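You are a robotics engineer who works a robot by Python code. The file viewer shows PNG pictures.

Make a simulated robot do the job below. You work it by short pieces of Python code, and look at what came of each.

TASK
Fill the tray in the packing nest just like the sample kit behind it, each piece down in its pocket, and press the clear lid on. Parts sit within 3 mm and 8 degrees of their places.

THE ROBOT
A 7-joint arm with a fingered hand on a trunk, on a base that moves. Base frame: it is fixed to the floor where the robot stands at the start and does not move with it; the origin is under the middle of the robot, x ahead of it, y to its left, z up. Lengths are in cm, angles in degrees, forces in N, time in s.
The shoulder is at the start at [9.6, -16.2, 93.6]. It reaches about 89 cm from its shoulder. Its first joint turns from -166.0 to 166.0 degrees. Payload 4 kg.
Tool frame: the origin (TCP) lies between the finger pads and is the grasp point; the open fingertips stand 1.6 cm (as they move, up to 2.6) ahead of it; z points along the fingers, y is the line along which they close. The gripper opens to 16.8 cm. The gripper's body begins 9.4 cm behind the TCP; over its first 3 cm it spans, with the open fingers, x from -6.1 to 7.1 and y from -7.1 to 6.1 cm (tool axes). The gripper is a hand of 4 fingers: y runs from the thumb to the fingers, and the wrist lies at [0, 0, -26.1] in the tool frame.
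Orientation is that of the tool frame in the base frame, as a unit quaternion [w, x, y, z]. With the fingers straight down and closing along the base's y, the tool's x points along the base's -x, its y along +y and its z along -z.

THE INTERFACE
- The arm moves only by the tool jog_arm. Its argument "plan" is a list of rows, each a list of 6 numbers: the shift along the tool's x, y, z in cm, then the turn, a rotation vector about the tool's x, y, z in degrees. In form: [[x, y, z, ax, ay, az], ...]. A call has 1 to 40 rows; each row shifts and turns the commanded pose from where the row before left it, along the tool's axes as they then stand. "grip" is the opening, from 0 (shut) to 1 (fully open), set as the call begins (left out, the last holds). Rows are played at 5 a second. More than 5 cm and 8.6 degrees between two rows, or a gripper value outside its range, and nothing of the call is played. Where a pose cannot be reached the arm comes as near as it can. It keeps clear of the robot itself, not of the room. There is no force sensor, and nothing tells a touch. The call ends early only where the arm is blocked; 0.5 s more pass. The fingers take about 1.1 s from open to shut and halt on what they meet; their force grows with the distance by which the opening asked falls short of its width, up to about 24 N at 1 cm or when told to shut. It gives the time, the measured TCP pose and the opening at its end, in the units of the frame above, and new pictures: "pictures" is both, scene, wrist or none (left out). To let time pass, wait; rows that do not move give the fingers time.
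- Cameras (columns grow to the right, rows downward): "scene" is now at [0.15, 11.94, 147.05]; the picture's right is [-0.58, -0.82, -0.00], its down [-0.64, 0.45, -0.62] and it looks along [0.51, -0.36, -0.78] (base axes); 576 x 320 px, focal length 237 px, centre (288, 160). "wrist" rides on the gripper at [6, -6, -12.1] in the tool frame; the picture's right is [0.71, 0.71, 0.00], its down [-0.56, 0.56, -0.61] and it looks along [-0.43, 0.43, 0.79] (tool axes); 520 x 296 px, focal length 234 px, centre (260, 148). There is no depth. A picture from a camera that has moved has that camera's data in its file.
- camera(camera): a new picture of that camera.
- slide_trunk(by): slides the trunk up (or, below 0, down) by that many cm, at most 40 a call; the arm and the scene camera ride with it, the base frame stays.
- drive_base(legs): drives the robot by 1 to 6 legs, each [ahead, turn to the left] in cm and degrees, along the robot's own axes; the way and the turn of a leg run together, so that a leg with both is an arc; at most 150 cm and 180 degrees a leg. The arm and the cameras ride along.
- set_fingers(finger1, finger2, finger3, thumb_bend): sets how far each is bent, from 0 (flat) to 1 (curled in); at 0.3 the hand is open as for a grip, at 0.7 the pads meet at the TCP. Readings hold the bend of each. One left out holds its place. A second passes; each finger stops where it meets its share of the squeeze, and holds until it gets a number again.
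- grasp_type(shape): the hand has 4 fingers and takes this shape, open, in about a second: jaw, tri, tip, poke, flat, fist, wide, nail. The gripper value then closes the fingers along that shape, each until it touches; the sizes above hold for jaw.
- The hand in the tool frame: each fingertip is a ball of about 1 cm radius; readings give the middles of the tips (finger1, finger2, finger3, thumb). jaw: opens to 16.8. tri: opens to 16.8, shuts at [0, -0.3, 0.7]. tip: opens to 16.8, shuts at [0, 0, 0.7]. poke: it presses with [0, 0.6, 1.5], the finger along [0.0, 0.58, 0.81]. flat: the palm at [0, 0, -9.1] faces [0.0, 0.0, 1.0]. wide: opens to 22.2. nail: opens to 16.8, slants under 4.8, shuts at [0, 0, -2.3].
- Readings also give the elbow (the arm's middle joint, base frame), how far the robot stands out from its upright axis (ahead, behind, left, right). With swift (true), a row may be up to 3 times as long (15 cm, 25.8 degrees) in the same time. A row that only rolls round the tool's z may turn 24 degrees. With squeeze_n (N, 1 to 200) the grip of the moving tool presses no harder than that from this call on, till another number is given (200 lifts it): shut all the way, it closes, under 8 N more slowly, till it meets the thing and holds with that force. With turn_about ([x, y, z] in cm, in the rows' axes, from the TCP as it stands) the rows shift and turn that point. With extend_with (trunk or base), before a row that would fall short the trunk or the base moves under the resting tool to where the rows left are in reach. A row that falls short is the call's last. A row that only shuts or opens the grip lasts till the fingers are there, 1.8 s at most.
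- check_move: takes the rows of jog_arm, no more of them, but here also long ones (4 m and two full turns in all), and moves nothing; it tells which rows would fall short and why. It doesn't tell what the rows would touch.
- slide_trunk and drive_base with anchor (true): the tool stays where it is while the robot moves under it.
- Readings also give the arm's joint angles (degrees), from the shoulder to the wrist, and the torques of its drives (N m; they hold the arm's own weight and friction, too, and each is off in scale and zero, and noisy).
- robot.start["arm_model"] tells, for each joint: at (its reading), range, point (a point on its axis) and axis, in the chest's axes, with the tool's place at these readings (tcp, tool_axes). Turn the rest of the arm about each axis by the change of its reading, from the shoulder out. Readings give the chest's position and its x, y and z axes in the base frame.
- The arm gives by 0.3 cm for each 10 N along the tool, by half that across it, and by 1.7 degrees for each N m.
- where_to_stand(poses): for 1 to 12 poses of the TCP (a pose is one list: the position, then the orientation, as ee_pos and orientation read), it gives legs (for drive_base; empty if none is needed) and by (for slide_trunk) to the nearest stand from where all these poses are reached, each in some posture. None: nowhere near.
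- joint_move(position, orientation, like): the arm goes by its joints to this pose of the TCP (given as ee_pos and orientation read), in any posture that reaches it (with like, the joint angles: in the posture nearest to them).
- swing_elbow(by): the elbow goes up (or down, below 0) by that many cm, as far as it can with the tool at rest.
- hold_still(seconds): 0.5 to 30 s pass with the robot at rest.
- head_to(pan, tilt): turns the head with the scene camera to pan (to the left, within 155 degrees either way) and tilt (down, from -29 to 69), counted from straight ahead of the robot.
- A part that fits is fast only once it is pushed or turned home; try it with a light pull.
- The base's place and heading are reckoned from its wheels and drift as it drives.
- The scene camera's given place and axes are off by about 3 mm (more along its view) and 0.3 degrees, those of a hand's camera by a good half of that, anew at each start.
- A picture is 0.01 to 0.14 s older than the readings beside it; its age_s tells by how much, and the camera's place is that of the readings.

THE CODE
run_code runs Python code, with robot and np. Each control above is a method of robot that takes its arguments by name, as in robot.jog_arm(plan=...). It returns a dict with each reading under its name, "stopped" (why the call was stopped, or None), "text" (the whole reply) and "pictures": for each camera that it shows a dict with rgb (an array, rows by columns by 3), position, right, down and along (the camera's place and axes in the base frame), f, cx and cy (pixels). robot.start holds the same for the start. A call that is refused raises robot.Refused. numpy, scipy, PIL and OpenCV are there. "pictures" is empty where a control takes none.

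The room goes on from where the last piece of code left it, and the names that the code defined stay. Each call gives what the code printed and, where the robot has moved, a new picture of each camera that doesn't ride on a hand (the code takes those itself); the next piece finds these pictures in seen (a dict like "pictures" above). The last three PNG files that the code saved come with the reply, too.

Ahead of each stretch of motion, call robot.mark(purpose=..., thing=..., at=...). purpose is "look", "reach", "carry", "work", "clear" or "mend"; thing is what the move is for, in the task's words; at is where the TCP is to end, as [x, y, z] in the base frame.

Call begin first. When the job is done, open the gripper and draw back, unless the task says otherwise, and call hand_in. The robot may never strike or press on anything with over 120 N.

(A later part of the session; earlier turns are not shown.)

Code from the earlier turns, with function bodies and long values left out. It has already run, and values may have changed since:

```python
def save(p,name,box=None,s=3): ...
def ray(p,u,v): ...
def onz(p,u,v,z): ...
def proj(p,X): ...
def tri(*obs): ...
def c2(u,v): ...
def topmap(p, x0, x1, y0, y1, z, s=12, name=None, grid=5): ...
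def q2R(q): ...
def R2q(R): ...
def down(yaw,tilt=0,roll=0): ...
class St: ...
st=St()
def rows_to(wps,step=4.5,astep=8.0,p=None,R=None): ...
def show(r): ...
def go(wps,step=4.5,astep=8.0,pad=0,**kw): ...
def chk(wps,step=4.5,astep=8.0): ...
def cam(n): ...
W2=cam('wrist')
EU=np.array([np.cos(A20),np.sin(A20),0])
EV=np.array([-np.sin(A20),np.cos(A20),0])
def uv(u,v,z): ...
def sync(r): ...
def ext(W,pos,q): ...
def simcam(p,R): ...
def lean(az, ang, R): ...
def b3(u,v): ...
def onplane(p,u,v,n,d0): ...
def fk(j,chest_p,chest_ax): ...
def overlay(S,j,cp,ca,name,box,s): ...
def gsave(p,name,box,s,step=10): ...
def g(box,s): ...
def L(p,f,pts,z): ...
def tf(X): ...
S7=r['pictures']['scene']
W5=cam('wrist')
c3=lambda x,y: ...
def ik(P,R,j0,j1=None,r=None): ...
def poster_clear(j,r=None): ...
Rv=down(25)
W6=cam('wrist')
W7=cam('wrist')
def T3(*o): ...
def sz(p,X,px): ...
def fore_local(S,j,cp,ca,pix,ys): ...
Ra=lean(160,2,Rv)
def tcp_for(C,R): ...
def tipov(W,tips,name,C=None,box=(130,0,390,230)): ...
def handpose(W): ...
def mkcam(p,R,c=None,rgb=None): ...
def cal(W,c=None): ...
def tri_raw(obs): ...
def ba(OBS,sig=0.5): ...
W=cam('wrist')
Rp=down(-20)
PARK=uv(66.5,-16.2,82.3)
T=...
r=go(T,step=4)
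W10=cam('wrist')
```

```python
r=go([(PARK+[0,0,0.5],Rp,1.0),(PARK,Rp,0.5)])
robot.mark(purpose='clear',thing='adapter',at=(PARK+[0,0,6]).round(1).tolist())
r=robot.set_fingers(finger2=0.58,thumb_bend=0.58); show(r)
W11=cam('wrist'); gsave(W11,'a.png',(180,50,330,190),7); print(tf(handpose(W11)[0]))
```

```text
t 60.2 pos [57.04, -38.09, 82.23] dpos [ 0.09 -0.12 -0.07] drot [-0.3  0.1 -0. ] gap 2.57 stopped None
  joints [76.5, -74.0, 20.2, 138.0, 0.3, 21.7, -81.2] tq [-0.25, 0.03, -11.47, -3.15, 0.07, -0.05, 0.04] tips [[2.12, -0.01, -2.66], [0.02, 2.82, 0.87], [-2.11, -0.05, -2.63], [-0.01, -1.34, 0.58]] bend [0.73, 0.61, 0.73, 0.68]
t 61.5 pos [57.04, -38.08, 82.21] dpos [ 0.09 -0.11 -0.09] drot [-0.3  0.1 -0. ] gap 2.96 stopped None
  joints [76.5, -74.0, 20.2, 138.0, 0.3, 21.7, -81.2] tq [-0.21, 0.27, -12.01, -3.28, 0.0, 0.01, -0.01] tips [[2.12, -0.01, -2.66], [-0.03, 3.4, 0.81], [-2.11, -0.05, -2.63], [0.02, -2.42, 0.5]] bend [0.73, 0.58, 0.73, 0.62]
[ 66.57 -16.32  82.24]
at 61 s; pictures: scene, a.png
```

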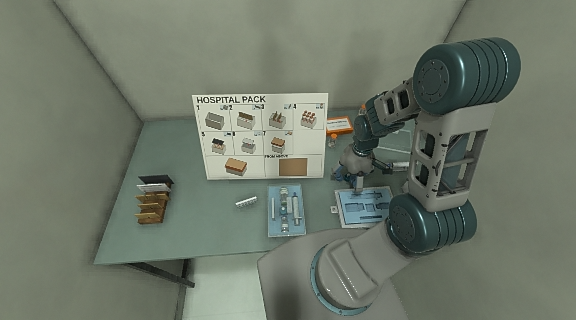

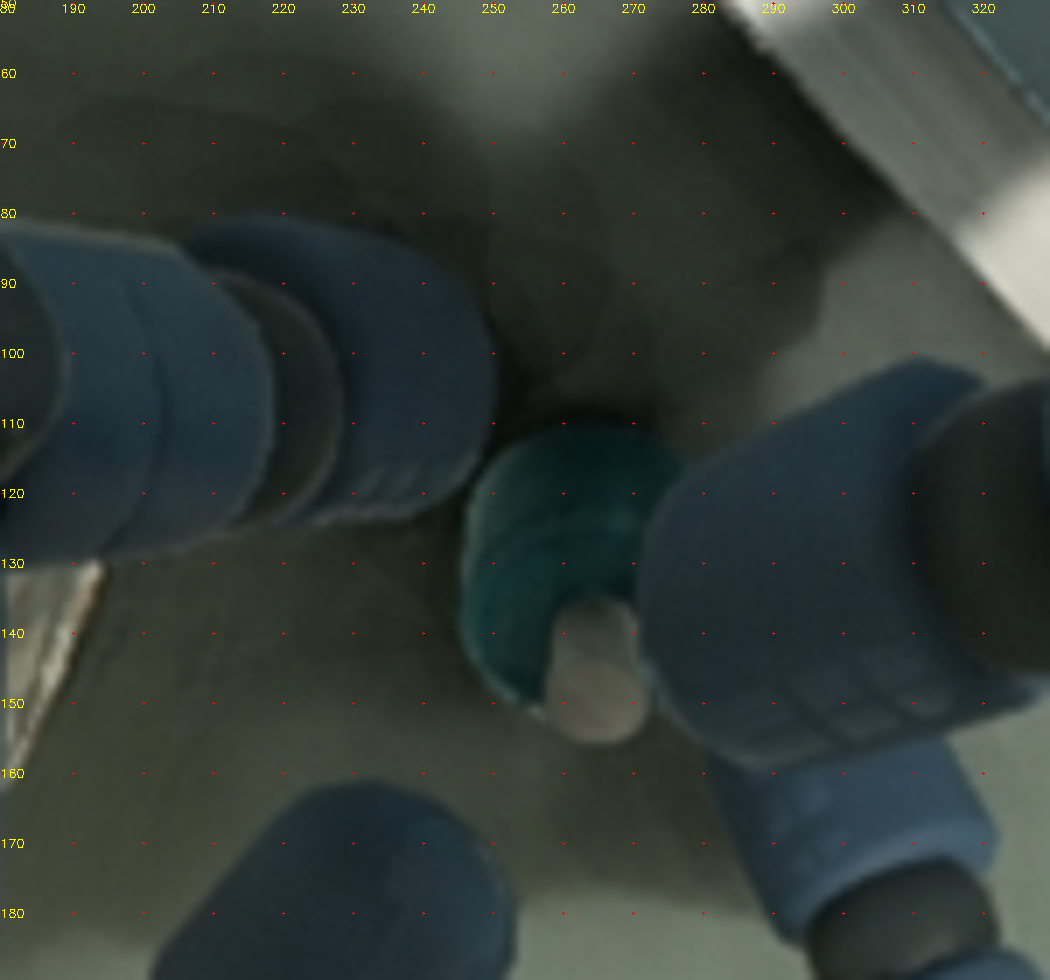

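```python
X,e=tri((cal(W7),255,72.5),(cal(W6),251.5,202.0),(cal(W5),218.8,135.3)); print(tf(X),e)
X,e=tri((cal(W7),255,72.5),(cal(W6),251.5,202.0)); print(tf(X),e, tf(onz(cal(W7),255,72.5,84.7)))
Pb=uv(93.35,8.15,83.1)
T=[(PARK+[0,0,3.5],Rp,1.8),(uv(68,-17.2,89),Rp),(uv(72,-18.3,90),Rp),(uv(86,-18.8,90.5),down(17)),(uv(90.5,-17,90.5),Rv),(uv(93,-13,90.5),Rv),(uv(93.3,4,89.5),Rv),(Pb+[0,0,4.2],Rv,2.5)]
chk(T)
robot.mark(purpose='reach',thing='blue vial',at=Pb.round(1).tolist())
r=go(T,step=4.2)
W12=cam('wrist'); gsave(W12,'a.png',(190,50,330,190),8); print(tf(handpose(W12)[0]),poster_clear(r['joint angles']))
j,e=ik(Pb,Rv,r['joint angles']); print(poster_clear(j))
```

```text
[93.63  8.06 84.8 ] [[0.2, 0.0], [-0.3, -0.6], [0.2, 0.3]]
[93.61  8.01 84.94] [[0.4, 0.0], [-0.2, -0.0]] [93.65  8.1  84.7 ]
19 every row is in reach
fingertips at the last pose, as now bent (base frame): [[88.7, -25.2, 89.9], [89.1, -21.3, 86.5], [92.5, -23.5, 89.9], [91.6, -26.5, 86.8]]
t 66.2 pos [90.64, -24.49, 87.13] dpos [ 0.13 -0.22 -0.17] drot [-0.1 -0.  -0.3] gap 3.9 stopped None
  joints [35.6, -48.4, 50.4, 69.0, 0.3, 60.6, -111.0] tq [-0.33, -0.51, -21.8, -5.83, -0.11, -0.08, 0.03] tips [[2.12, -0.01, -2.66], [0.03, 3.73, 0.75], [-2.11, -0.05, -2.63], [0.04, -3.67, 0.64]] bend [0.73, 0.57, 0.73, 0.57]
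[93.62  7.94 87.11] (np.float64(4.7), np.float64(6.6), np.float64(29.4))
(np.float64(1.8), np.float64(4.8), np.float64(34.3))
at 66 s; pictures: scene, a.png
```

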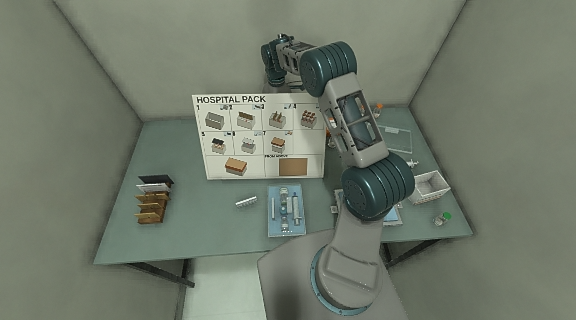

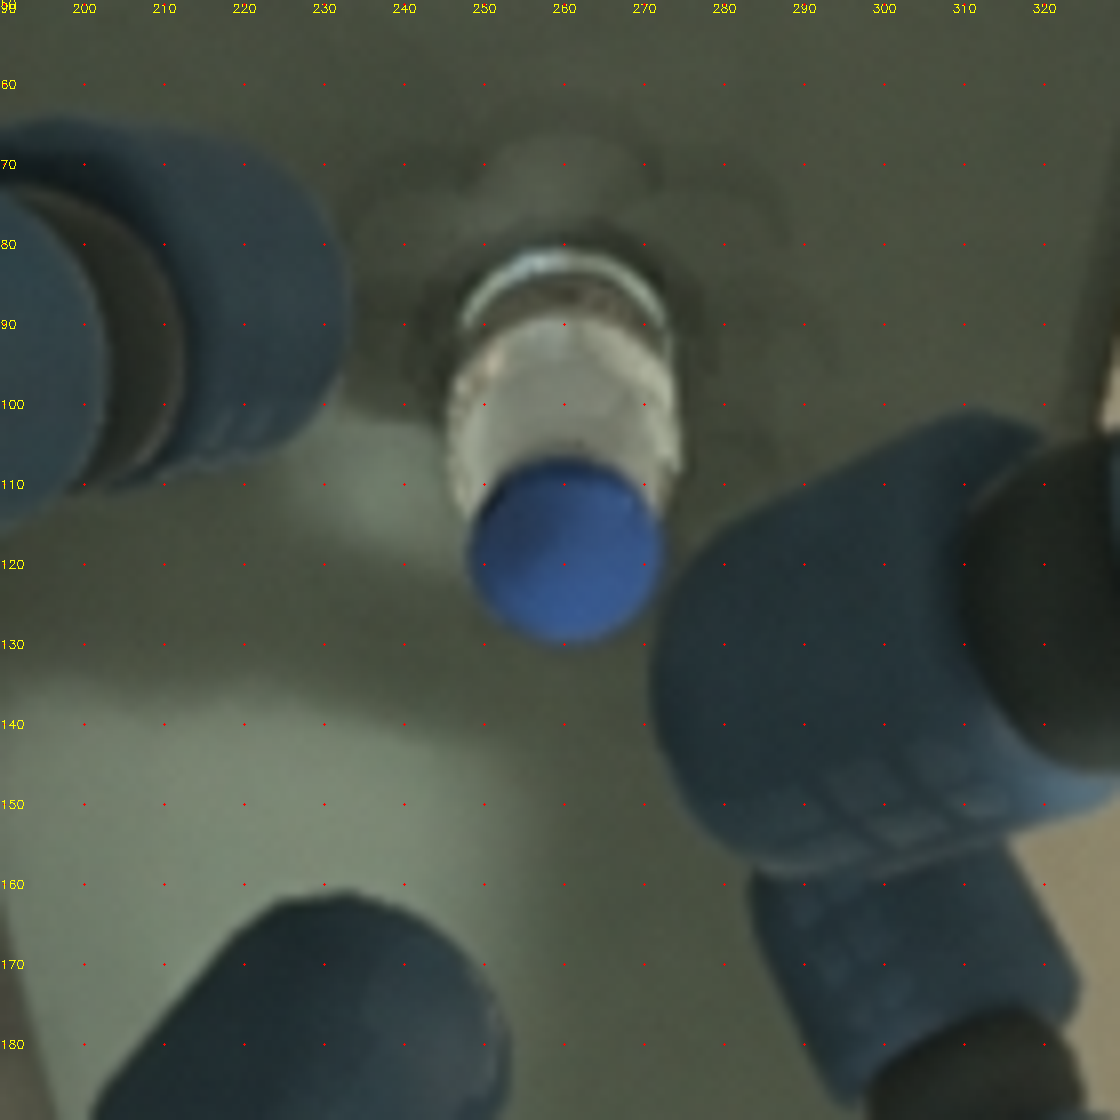

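```python
hp,hR=handpose(W12); X=onz(cal(W12),260.3,118.6,84.75); d=X-hp; print(tf(X),tf(d), 'cap dia',sz(cal(W12),X,24.3))
Pb=st.p+[d[0],d[1],0]; Pb[2]=83.15
r=go([(Pb+[0,0,1.5],Rv,1.5),(Pb,Rv,0.8)])
r=robot.set_fingers(finger2=0.668,thumb_bend=0.668); show(r)
r=go([(Pb,Rv)],pad=2)
W13=cam('wrist'); gsave(W13,'a.png',(190,50,330,190),8); print(tf(handpose(W13)[0]))
```

```text
[93.65  8.   84.75] [ 0.03  0.06 -2.36] cap dia 1.7257583192564239
t 67.4 pos [90.7, -24.37, 83.12] dpos [ 0.15 -0.15 -0.03] drot [-0.1 -0.2 -0.3] gap 3.9 stopped None
  joints [35.3, -48.1, 54.7, 69.7, 0.1, 55.5, -110.9] tq [-0.67, 0.69, -21.69, -6.02, 0.01, 0.08, -0.01] tips [[2.12, -0.01, -2.66], [0.03, 3.73, 0.75], [-2.11, -0.05, -2.63], [0.04, -3.67, 0.64]] bend [0.73, 0.57, 0.73, 0.57]
t 68.6 pos [90.69, -24.36, 83.14] dpos [ 0.14 -0.14 -0.01] drot [-0.1 -0.2 -0.3] gap 3.22 stopped None
  joints [35.3, -48.1, 54.7, 69.7, 0.1, 55.5, -110.9] tq [-0.3, 0.14, -21.86, -5.96, 0.03, 0.0, 0.01] tips [[2.12, -0.01, -2.66], [0.03, 3.26, 0.89], [-2.11, -0.05, -2.63], [0.02, -2.41, 0.83]] bend [0.73, 0.59, 0.73, 0.64]
t 69.7 pos [90.69, -24.36, 83.13] dpos [ 0.14 -0.14 -0.02] drot [-0.1 -0.1 -0.3] gap 2.81 stopped None
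  joints [35.3, -48.1, 54.7, 69.7, 0.1, 55.5, -110.9] tq [-0.24, 0.19, -21.99, -5.83, -0.01, -0.02, 0.0] tips [[2.12, -0.01, -2.66], [-0.04, 2.15, 0.67], [-2.11, -0.05, -2.63], [-0.04, -1.81, 0.71]] bend [0.73, 0.64, 0.73, 0.66]
[93.53  8.12 83.15]
at 70 s; pictures: scene, a.png
```

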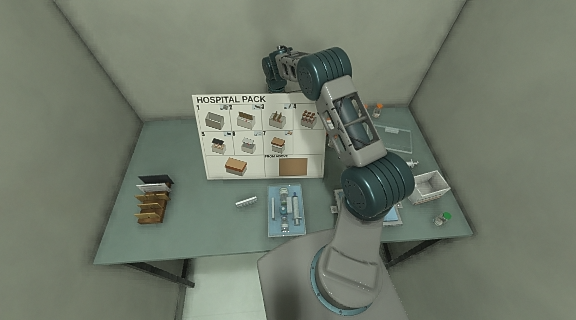

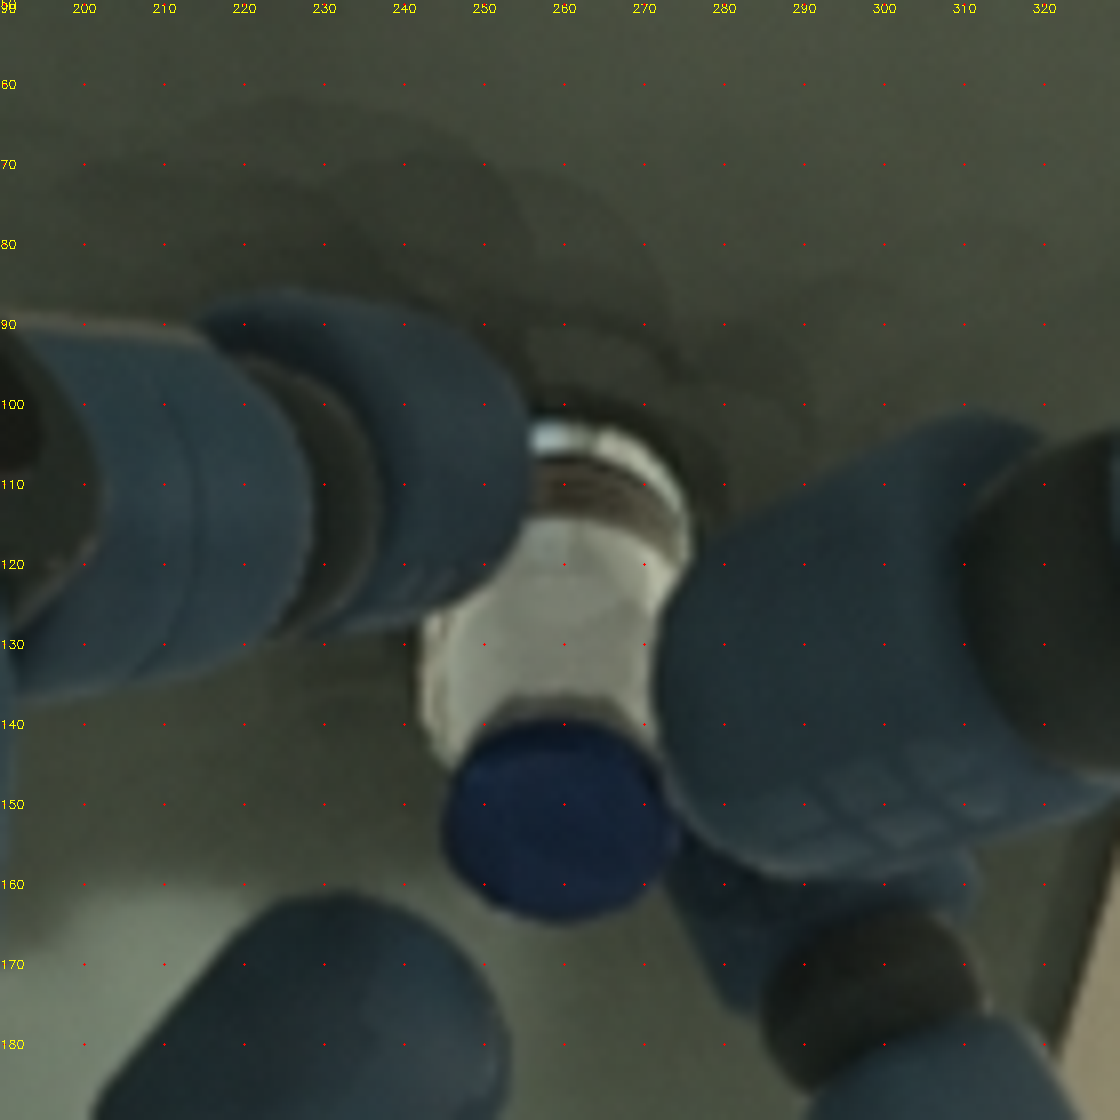

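```python
rr=dict(st.last); hd=np.array(rr['chest axes'][0]); rr['chest position']=list(np.array(rr['chest position'])-6*hd)
def feas(name,C,R,r=rr):
    P=tcp_for(C,R); out=[]
    for j1 in range(-30,161,20):
        best=None
        az=np.degrees(np.arctan2(*(R.apply([0,1,0])[[1,0]])))
        for j7 in (-100,0,100):
          for j5 in (-40,40):
            j,e=ik(P,R,[j1,-j1+30,20,110,j5,50,j7],j1,r)
            if e<0.05 and abs(j[0]-j1)<1: best=j;break
          if best is not None: break
        if best is not None: out.append(best.round().astype(int).tolist())
    print(name,P.round(1)); [print('   ',o) for o in out]
feas('regrasp',uv(51.3,-26.1,84.2),lean(40,51,down(-140)))
feas('blue place',uv(54.4,-24.9,83),lean(-110,33,down(-110)))
feas('green pick',uv(48,-42.3,83.3),lean(-30,58,down(-30)))
feas('green place',uv(54.4,-16,83),lean(70,24,down(-110)))
```

```text
regrasp [ 38.9 -42.4  84.6]
    [10, 104, 53, 101, -45, 71, -36]
    [30, 82, 45, 118, -33, 63, -48]
    [50, 58, 40, 131, -30, 53, -50]
    [70, 30, 39, 139, -34, 43, -44]
    [90, -2, 40, 139, -40, 35, -33]
    [110, -33, 43, 132, -47, 30, -20]
    [130, -60, 47, 119, -52, 30, -8]
    [150, -83, 54, 102, -58, 35, 4]
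blue place [ 42.7 -41.7  83.6]
    [90, -114, 29, 136, 31, 31, 23]
    [110, -129, 35, 123, 35, 34, 13]
green pick [ 30.2 -55.9  83.6]
    [30, 116, 56, 114, -58, 34, 169]
    [50, 98, 52, 130, -51, 30, 157]
    [70, 77, 51, 142, -48, 21, 148]
    [130, -27, 57, 147, -62, -19, 164]
green place [ 45.6 -33.9  83.6]
    [-30, 110, 33, 117, -14, 52, -59]
    [-10, 91, 26, 131, -11, 45, -63]
    [10, 69, 19, 145, -11, 38, -62]
    [90, -61, 21, 143, -25, 22, -10]
    [110, -84, 28, 129, -26, 27, -4]
    [130, -103, 35, 114, -28, 34, -1]
    [150, -119, 43, 99, -31, 42, 1]
at 70 s; pictures: none, as the robot has not moved
```

```python
rr=dict(st.last); rr['chest position']=list(np.array(rr['chest position'])-9*hd)
feas('regrasp',uv(51.3,-26.1,84.2),lean(40,51,down(-140)),rr)
feas('blue place',uv(54.4,-24.9,83),lean(-110,33,down(-110)),rr)
feas('green pick',uv(48,-42.3,83.3),lean(-30,58,down(-30)),rr)
feas('green pick b',uv(48,-42.3,83.3),lean(-45,56,down(-45)),rr)
feas('green place',uv(54.4,-16,83),lean(70,24,down(-110)),rr)
feas('lid',uv(84,-38,85),down(-120),rr)
feas('leaf place',uv(50.8,-20,84),down(-110),rr)
```

```text
regrasp [ 38.9 -42.4  84.6]
    [-9, 120, 70, 71, -84, 74, 7]
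    [10, 100, 52, 103, -47, 67, -32]
    [30, 78, 45, 120, -36, 59, -43]
    [50, 53, 41, 132, -34, 49, -44]
    [70, 24, 40, 138, -38, 39, -38]
    [90, -9, 41, 137, -44, 31, -27]
    [110, -39, 44, 129, -49, 27, -14]
    [130, -65, 49, 115, -54, 28, -2]
    [150, -87, 57, 96, -59, 33, 10]
blue place [ 42.7 -41.7  83.6]
    [-30, 72, 25, 146, 28, -8, -31]
    [70, -94, 27, 143, 30, 27, 26]
    [90, -112, 32, 129, 33, 33, 19]
    [110, -128, 39, 115, 37, 37, 9]
green pick [ 30.2 -55.9  83.6]
    [30, 112, 55, 120, -56, 29, 167]
    [50, 94, 52, 134, -51, 24, 156]
    [70, 72, 52, 146, -49, 14, 147]
    [130, -36, 57, 145, -64, -26, 169]
    [150, -67, 53, 133, -57, -27, -170]
green pick b [ 30.3 -55.8  83.7]
    [30, 116, 50, 135, -53, 13, 164]
    [150, -81, 48, 141, -46, -51, -149]
green place [ 45.6 -33.9  83.6]
    [-30, 106, 34, 114, -17, 52, -53]
    [-10, 86, 27, 129, -14, 45, -57]
    [10, 63, 20, 142, -14, 38, -55]
    [90, -64, 24, 136, -25, 24, -6]
    [110, -86, 31, 122, -27, 29, 0]
    [130, -105, 39, 106, -30, 37, 4]
    [150, -121, 48, 89, -33, 45, 6]
lid [ 65.9 -64.4  85.7]
    [10, 38, 64, 46, 0, 70, -26]
    [30, 12, 56, 62, 0, 62, -21]
    [50, -15, 56, 61, 0, 63, -14]
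    [70, -40, 66, 43, 0, 71, -9]
leaf place [ 40.9 -36.2  84.7]
    [-30, 102, 17, 135, 0, 28, -60]
    [90, -86, 10, 146, 0, 24, 7]
    [110, -105, 18, 132, 0, 30, 6]
    [130, -121, 26, 119, 0, 35, 2]
    [150, -135, 33, 106, 0, 41, -3]
at 70 s; pictures: none, as the robot has not moved
```

```python
gsave(S7,'a.png',(355,110,430,180),16)
print([tf(onz(S7,q[0]/2.5-.5,q[1]/2.5-.5,80.3))[:2].tolist() for q in [(917,364),(1031,381)]])
h=g((130,100),6)
print([tf(onz(cal(W2),*h(*q),80.2))[:2].tolist() for q in [(712,452),(1245,372),(785,672)]])
rr=dict(st.last); rr['chest position']=list(np.array(rr['chest position'])-12*hd)
feas('blue place',uv(54.4,-24.9,83),lean(-110,33,down(-110)),rr)
feas('green pick',uv(48,-42.3,83.3),lean(-25,58,down(-25)),rr)
feas('green place',uv(54.4,-16,83),lean(70,24,down(-110)),rr)
feas('lid',uv(83,-37,91),down(-120),rr)
```

```text
[[81.24, -26.82], [76.76, -43.76]]
[[75.59, -43.39], [81.07, -26.7], [87.19, -47.25]]
blue place [ 42.7 -41.7  83.6]
    [-30, 67, 27, 141, 29, -4, -28]
    [70, -92, 29, 136, 32, 30, 21]
    [90, -111, 36, 122, 35, 36, 14]
    [110, -127, 43, 106, 39, 40, 5]
green pick [ 30.1 -55.9  83.6]
    [30, 106, 55, 120, -56, 28, 168]
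    [50, 87, 52, 134, -52, 22, 157]
    [70, 63, 53, 145, -51, 12, 150]
    [150, -72, 53, 127, -55, -24, -164]
green place [ 45.6 -33.9  83.6]
    [-30, 101, 36, 111, -19, 52, -47]
    [-10, 81, 28, 127, -17, 45, -50]
    [10, 57, 22, 140, -17, 38, -48]
    [70, -39, 22, 142, -25, 23, -11]
    [90, -66, 28, 129, -26, 26, -2]
    [110, -88, 35, 114, -28, 32, 4]
    [130, -106, 44, 97, -31, 40, 8]
    [150, -122, 53, 78, -37, 49, 12]
lid [ 65.3 -63.2  91.7]
    [10, 35, 63, 36, 0, 81, -24]
    [30, 9, 54, 53, 0, 73, -18]
    [50, -17, 55, 51, 0, 74, -12]
    [69, -42, 74, 15, 0, 91, -7]
at 70 s; pictures: a.png
```

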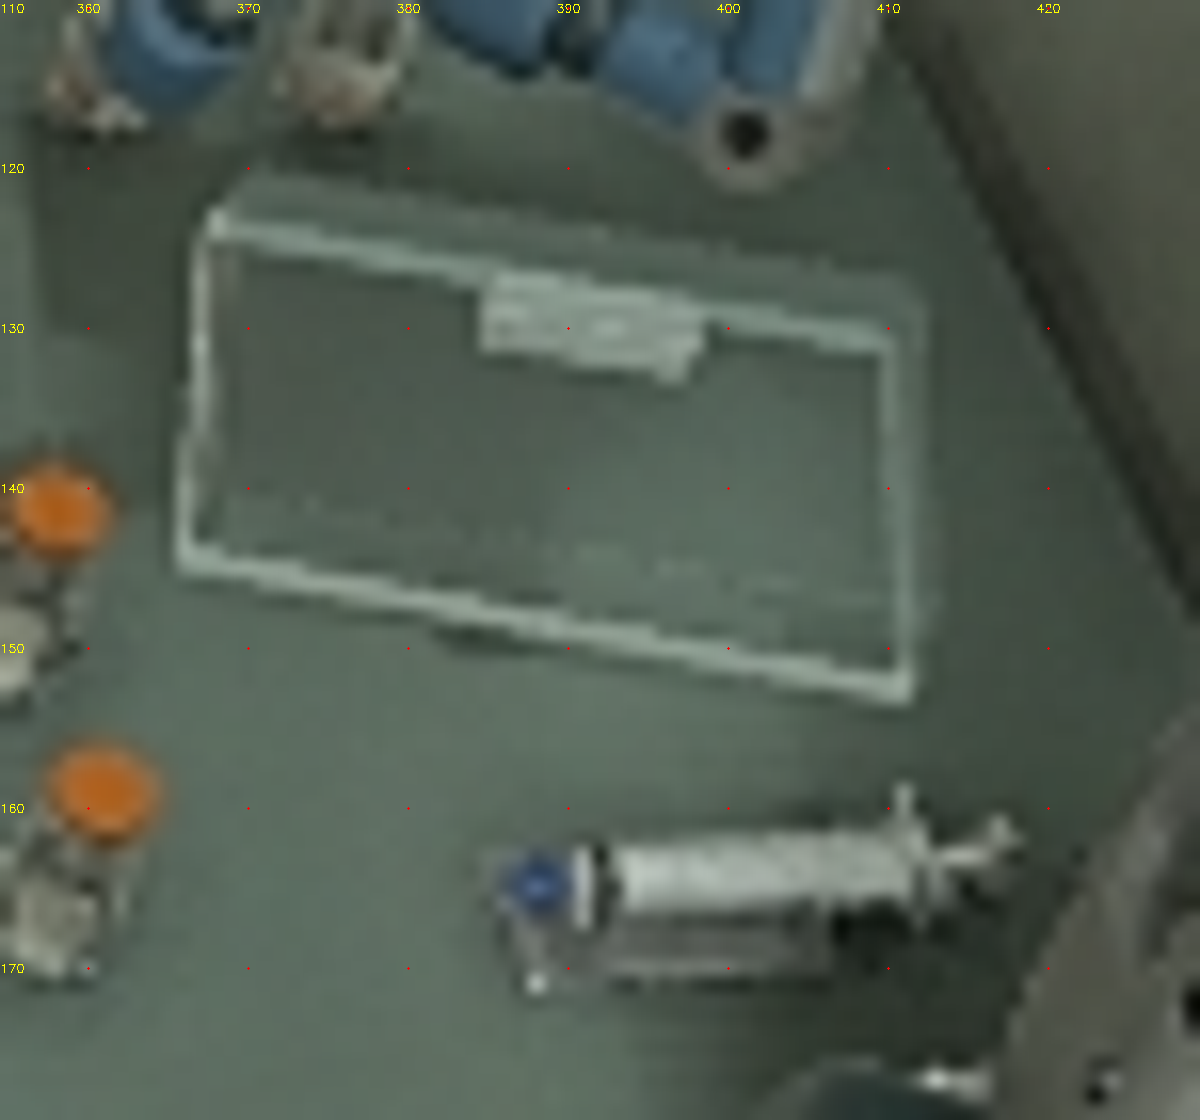

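```python
Rg=down(-140)
T=[(Pb+[0,0,1.5],Rv,0.8),(Pb+[0,0,5]-EV*0.5,Rv,2),(uv(93.2,4,91),Rv),(uv(92.8,-13,92),Rv),(uv(90.5,-18,92),down(20)),(uv(85,-21.5,92),down(0)),(uv(63,-23.8,92.5),Rg)]
chk(T,step=4)
robot.mark(purpose='carry',thing='blue vial',at=uv(51.3,-26.1,85).round(1).tolist())
r=go(T,step=4)
W=cam('wrist'); save(W,'a.png',None,2)
r=robot.drive_base(legs=[[-12,0]]); print(r['text']); sync(r); st.last=r
W14=cam('wrist'); S14=r['pictures']['scene']; save(W14,'b.png',None,3); print(tf(handpose(W14)[0]))
```

```text
34 every row is in reach
fingertips at the last pose, as now bent (base frame): [[52.7, -42.6, 95.1], [52.5, -45.7, 91.8], [49.5, -45.3, 95.1], [50.0, -42.6, 91.8]]
t 77.0 pos [51.14, -44.0, 92.53] dpos [ 0.08 -0.09  0.03] drot [ 0.2 -0.3 -0.4] gap 2.95 stopped None
  joints [81.0, -61.9, -4.6, 140.3, -0.3, 44.1, 22.6] tq [-0.1, 0.79, -7.8, -5.45, -0.14, 0.1, -0.04] tips [[2.12, -0.01, -2.66], [0.03, 1.78, 0.8], [-2.11, -0.05, -2.63], [-0.02, -1.8, 0.77]] bend [0.73, 0.65, 0.73, 0.67]
clock: 78.2
ee_pos: [39.36, -42.01, 92.42]
orientation: [-0.003, 0.94, 0.342, 0.002]
finger_gap: 2.95
shape: fingers
bend: [0.73, 0.65, 0.73, 0.67]
fingertips: [[2.12, -0.01, -2.66], [0.03, 1.78, 0.8], [-2.11, -0.05, -2.63], [-0.02, -1.8, 0.77]]
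joint angles: [81.0, -61.8, -4.5, 140.3, -0.4, 44.1, 22.4]
joint torques: [-0.25, 0.56, -7.97, -5.4, 0.04, 0.12, 0.02]
elbow: [19.48, -31.9, 136.57]
trunk travel left (down, up): [-58.6, 0.4]
robot x, y, heading: [11.42, -13.3, -9.0]
stands out: [38.4, 26.4, 26.7, 31.8]
chest position: [11.79, -13.38, 110.26]
chest axes: [[0.9884, -0.1518, -0.0007], [0.1518, 0.9884, 0.0001], [0.0007, -0.0002, 1.0]]
head pan, tilt: [-15.0, 55.9]
[ 51.37 -26.1   92.57]
at 78 s; pictures: scene, a.png, b.png
```

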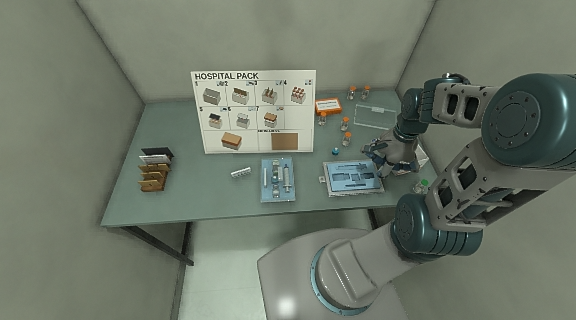

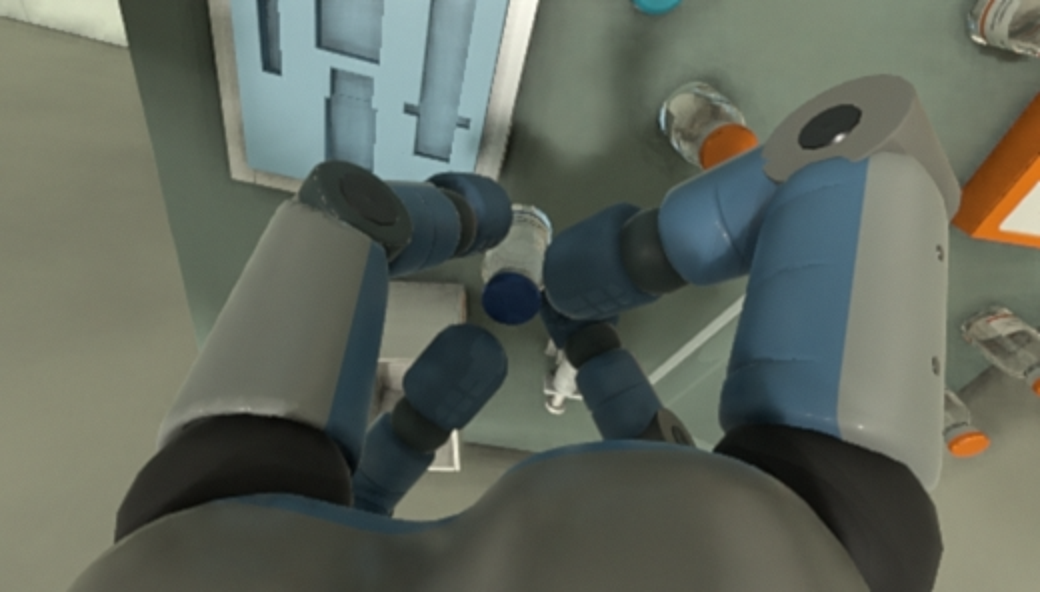

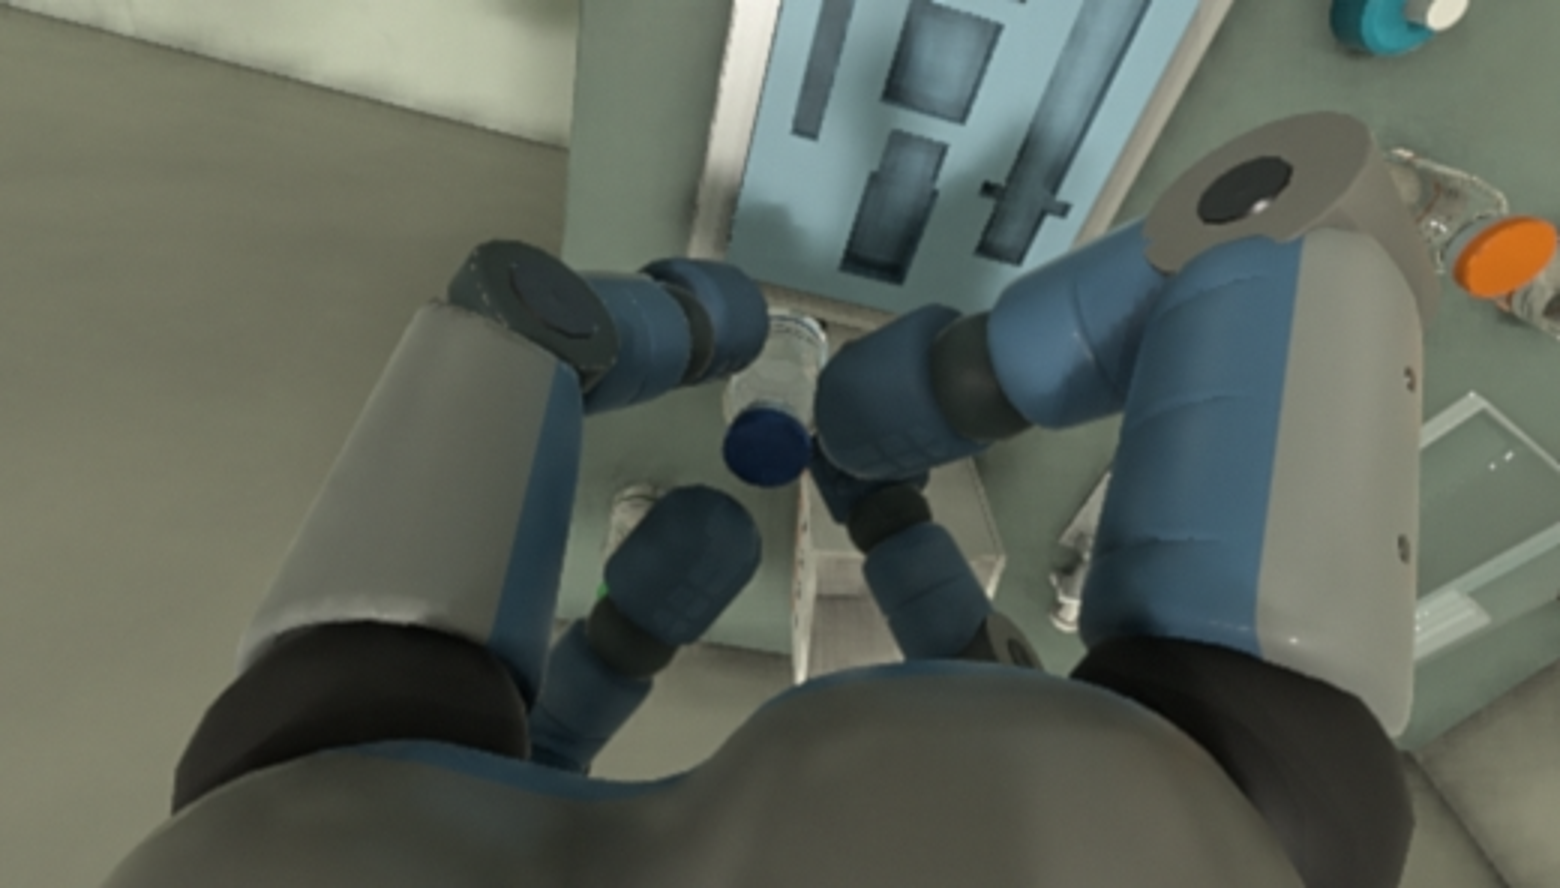

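```python
W14a=W
gsave(W14,'a.png',(225,0,385,115),9)
gsave(W14a,'b.png',(100,0,275,105),8)
gsave(W14,'c.png',(220,85,300,175),12)
```

```text
at 78 s; pictures: a.png, b.png, c.png
```

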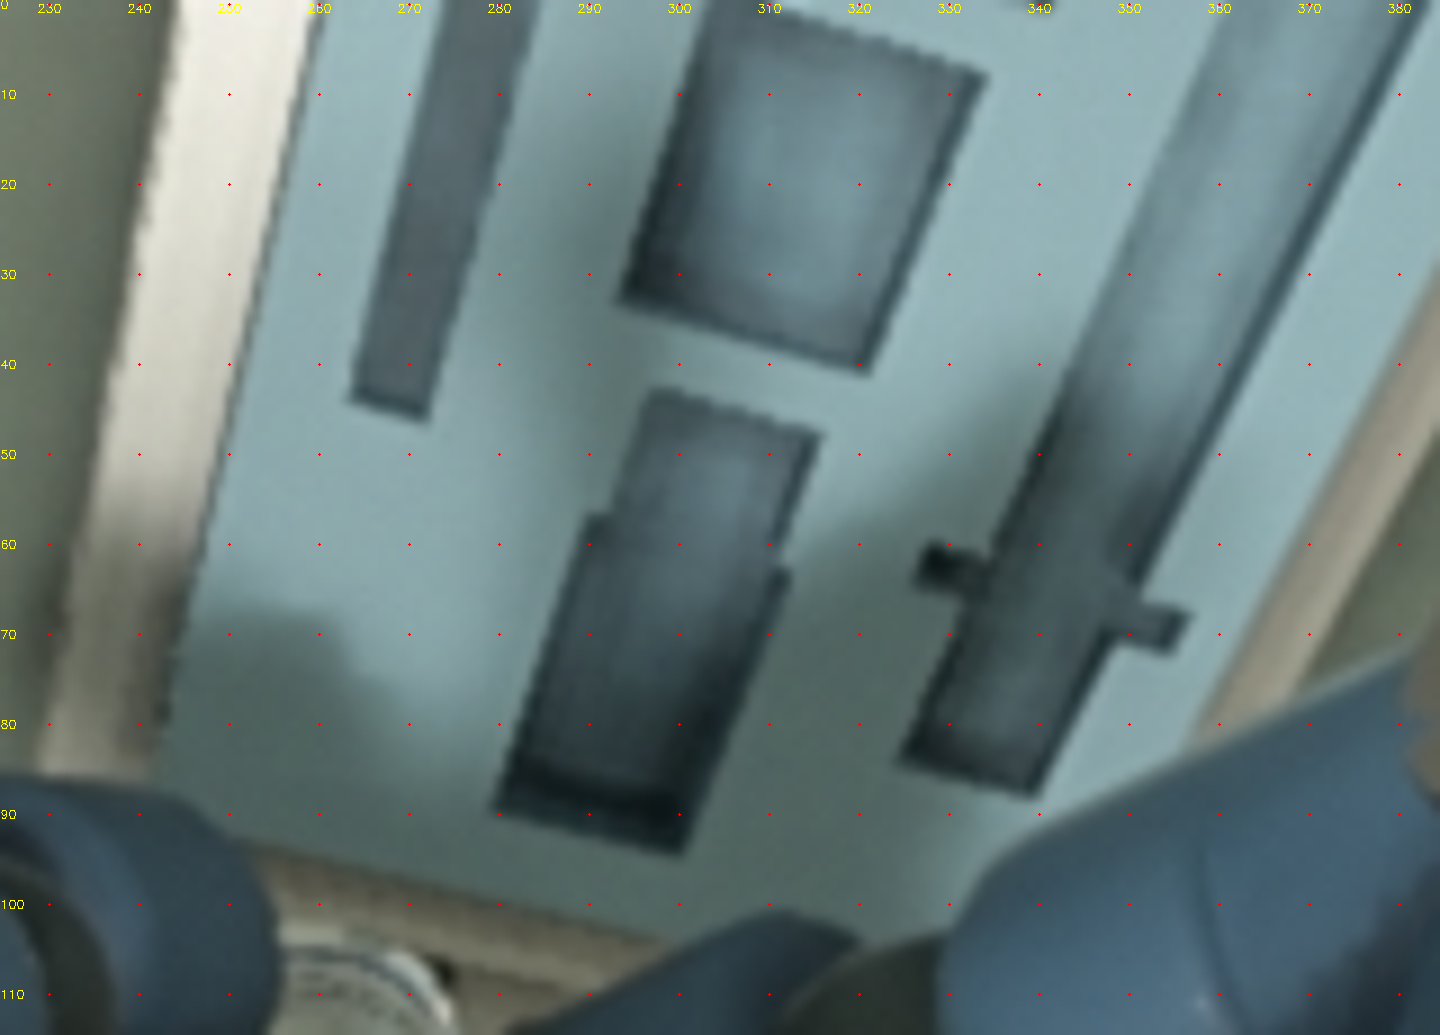

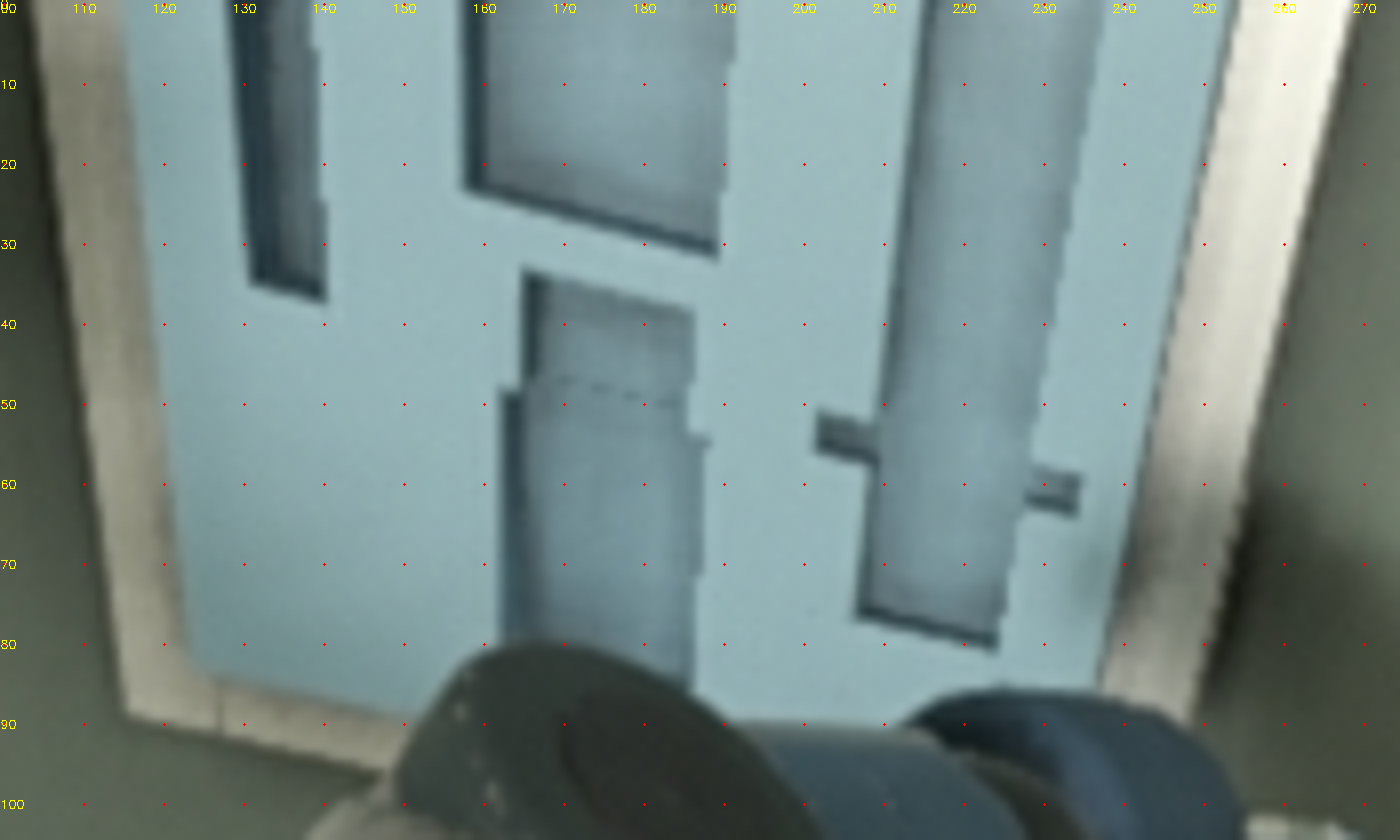

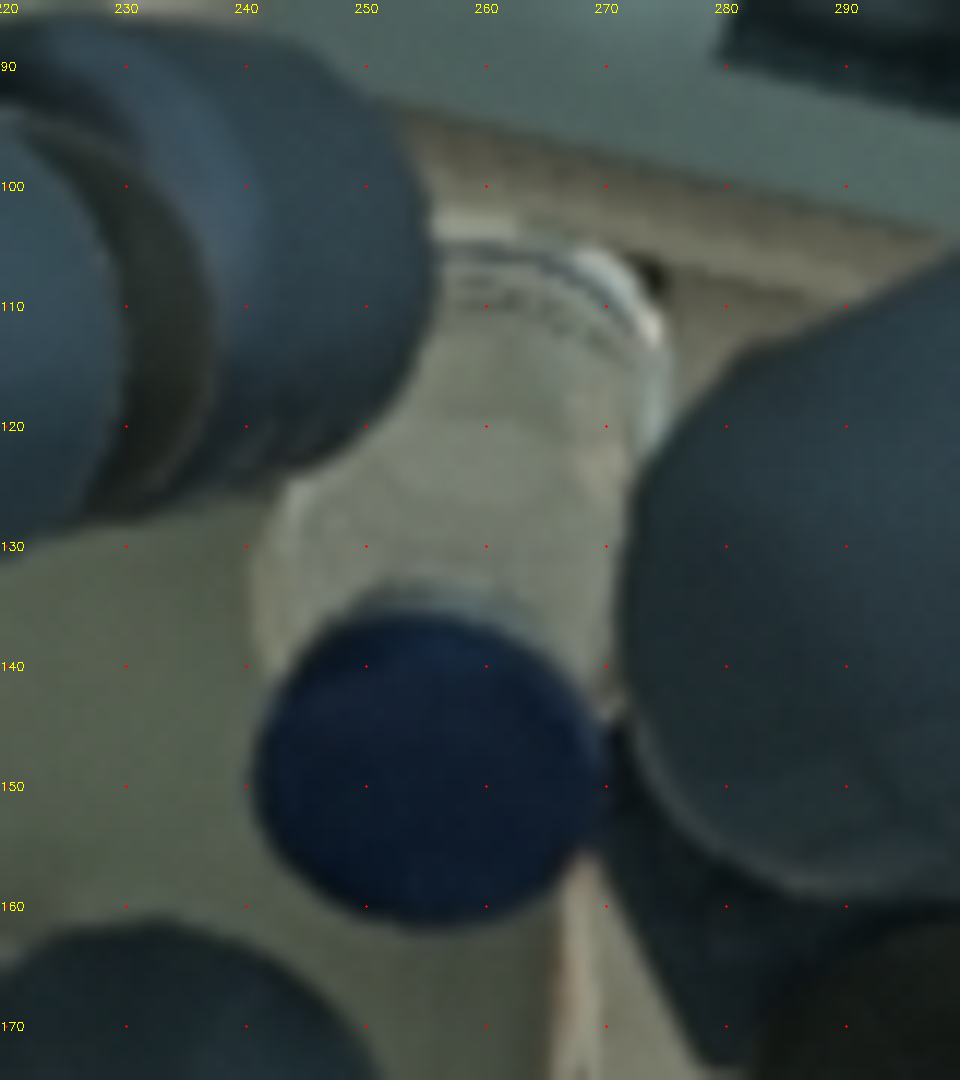

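```python
a=g((225,0),9); b=g((100,0),8)
C14=cal(W14); C14a=cal(W14a)
pairs={'leaf RN':((346,403),(249,286)),'leaf RF':((429,425),(328,305)),'ad RN':((612,302),(462,192)),'ad RF':((869,379),(718,260)),'bn N':((650,386),(521,267)),'bn F':((826,431),(697,311)),'bs N':((587,512),(499,386)),'bs F':((793,570),(711,437)),'syr RN':((893,765),(853,618)),'syr RF':((1040,801),(997,651)),'fl N':((910,586),(812,452)),'fl F':((1171,658),(1078,518))}
for k,(p,q) in pairs.items():
    X,e=tri((C14,*a(*p)),(C14a,*b(*q))); print(k,tf(X),e,tf(onz(C14,*a(*p),81.9))[:2])
for k,p in {'bb N':(489,811),'bb F':(685,859),'ad LF':(991,75),'tray N1':(323,0),'tray N2':(160,760),'tray R1':(245,840),'tray R2':(660,940),'tray F':(1183,742)}.items(): print(k,tf(onz(C14,*a(*p),81.9))[:2])
def depth(C,top,bot,n,z=81.9):
    X=onz(C,*top,z); Y=onplane(C,*bot,n,X@n); return round(X[2]-Y[2],2)
print('leaf',depth(C14a,b(235,150),b(273,150),EU),'ad',depth(C14a,b(461,100),b(487,100),EU),'bneck',depth(C14a,b(521,330),b(545,330),EU),'bbody',depth(C14a,b(499,480),b(525,480),EU),'bend',depth(C14,a(590,836),a(600,792),EV),'syr',depth(C14,a(1300,235),a(1280,228),EU))
gsave(W10,'a.png',(240,0,520,100),5)
```

```text
leaf RN [ 50.9  -23.43  81.69] [[-0.1, 0.8], [-0.1, -0.8]] [ 50.87 -23.32]
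leaf RF [ 51.78 -23.4   81.76] [[-0.1, 0.7], [-0.1, -0.8]] [ 51.75 -23.3 ]
ad RN [ 53.22 -21.84  81.68] [[-0.1, 0.9], [-0.1, -1.0]] [ 53.16 -21.74]
ad RF [ 55.99 -21.84  81.71] [[-0.1, 0.7], [-0.0, -0.8]] [ 55.91 -21.75]
bn N [ 53.86 -22.48  81.69] [[-0.1, 0.7], [-0.1, -0.7]] [ 53.8  -22.37]
bn F [ 55.78 -22.44  81.66] [[-0.1, 0.8], [-0.1, -0.9]] [ 55.69 -22.32]
bs N [ 53.64 -23.81  81.75] [[-0.1, 0.7], [-0.1, -0.8]] [ 53.6  -23.71]
bs F [ 56.02 -23.85  81.59] [[-0.1, 0.5], [-0.0, -0.6]] [ 55.92 -23.72]
syr RN [ 57.92 -25.55  81.77] [[-0.1, 0.5], [-0.0, -0.5]] [ 57.86 -25.45]
syr RF [ 59.73 -25.51  81.79] [[-0.1, 0.5], [0.0, -0.5]] [ 59.66 -25.42]
fl N [ 57.23 -23.63  81.83] [[-0.1, 0.6], [-0.0, -0.6]] [ 57.19 -23.55]
fl F [ 60.4  -23.66  81.68] [[-0.1, 0.6], [0.0, -0.6]] [ 60.28 -23.55]
bb N [ 53.62 -27.15]
bb F [ 56.   -27.13]
ad LF [ 55.91 -19.  ]
tray N1 [ 49.75 -20.02]
tray N2 [ 49.85 -27.52]
tray R1 [ 51.01 -28.21]
tray R2 [ 56.09 -28.19]
tray F [ 60.88 -24.37]
leaf 0.93 ad 0.82 bneck 0.89 bbody 0.98 bend 1.39 syr 0.49
at 78 s; pictures: a.png
```

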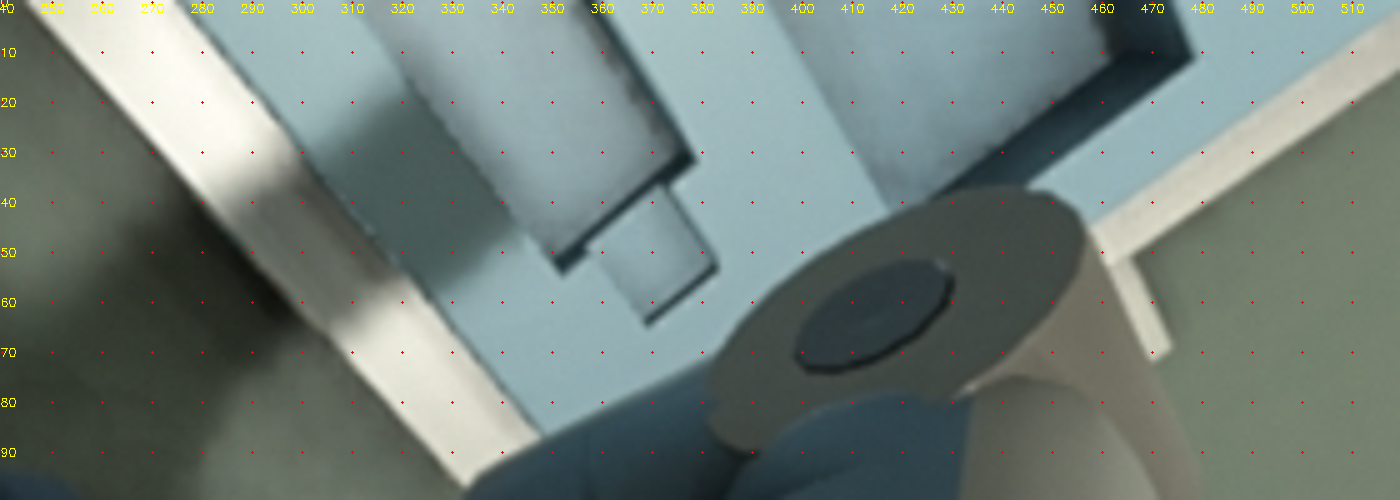

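```python
st.p=np.array([39.38,-42.05,92.5]); st.R=Rg
Ps=uv(51.65,-25.8,84.85)
r=go([(Ps+[0,0,1.6],Rg,2.2),(Ps+[0,0,0.5],Rg,0.6)])
W15=cam('wrist'); print(tf(handpose(W15)[0])); gsave(W15,'a.png',(200,0,420,175),6)
```

```text
t 79.8 pos [39.57, -41.73, 85.36] dpos [-0.14  0.18  0.01] drot [ 0.4 -0.1 -0. ] gap 2.95 stopped None
  joints [91.2, -75.4, 14.3, 136.7, -0.3, 29.0, 25.7] tq [0.02, 0.23, -11.62, -3.69, -0.15, 0.01, -0.03] tips [[2.12, -0.01, -2.66], [0.03, 1.78, 0.8], [-2.11, -0.05, -2.63], [-0.02, -1.8, 0.77]] bend [0.73, 0.65, 0.73, 0.67]
[ 51.6  -25.68  85.33]
at 80 s; pictures: scene, a.png
```

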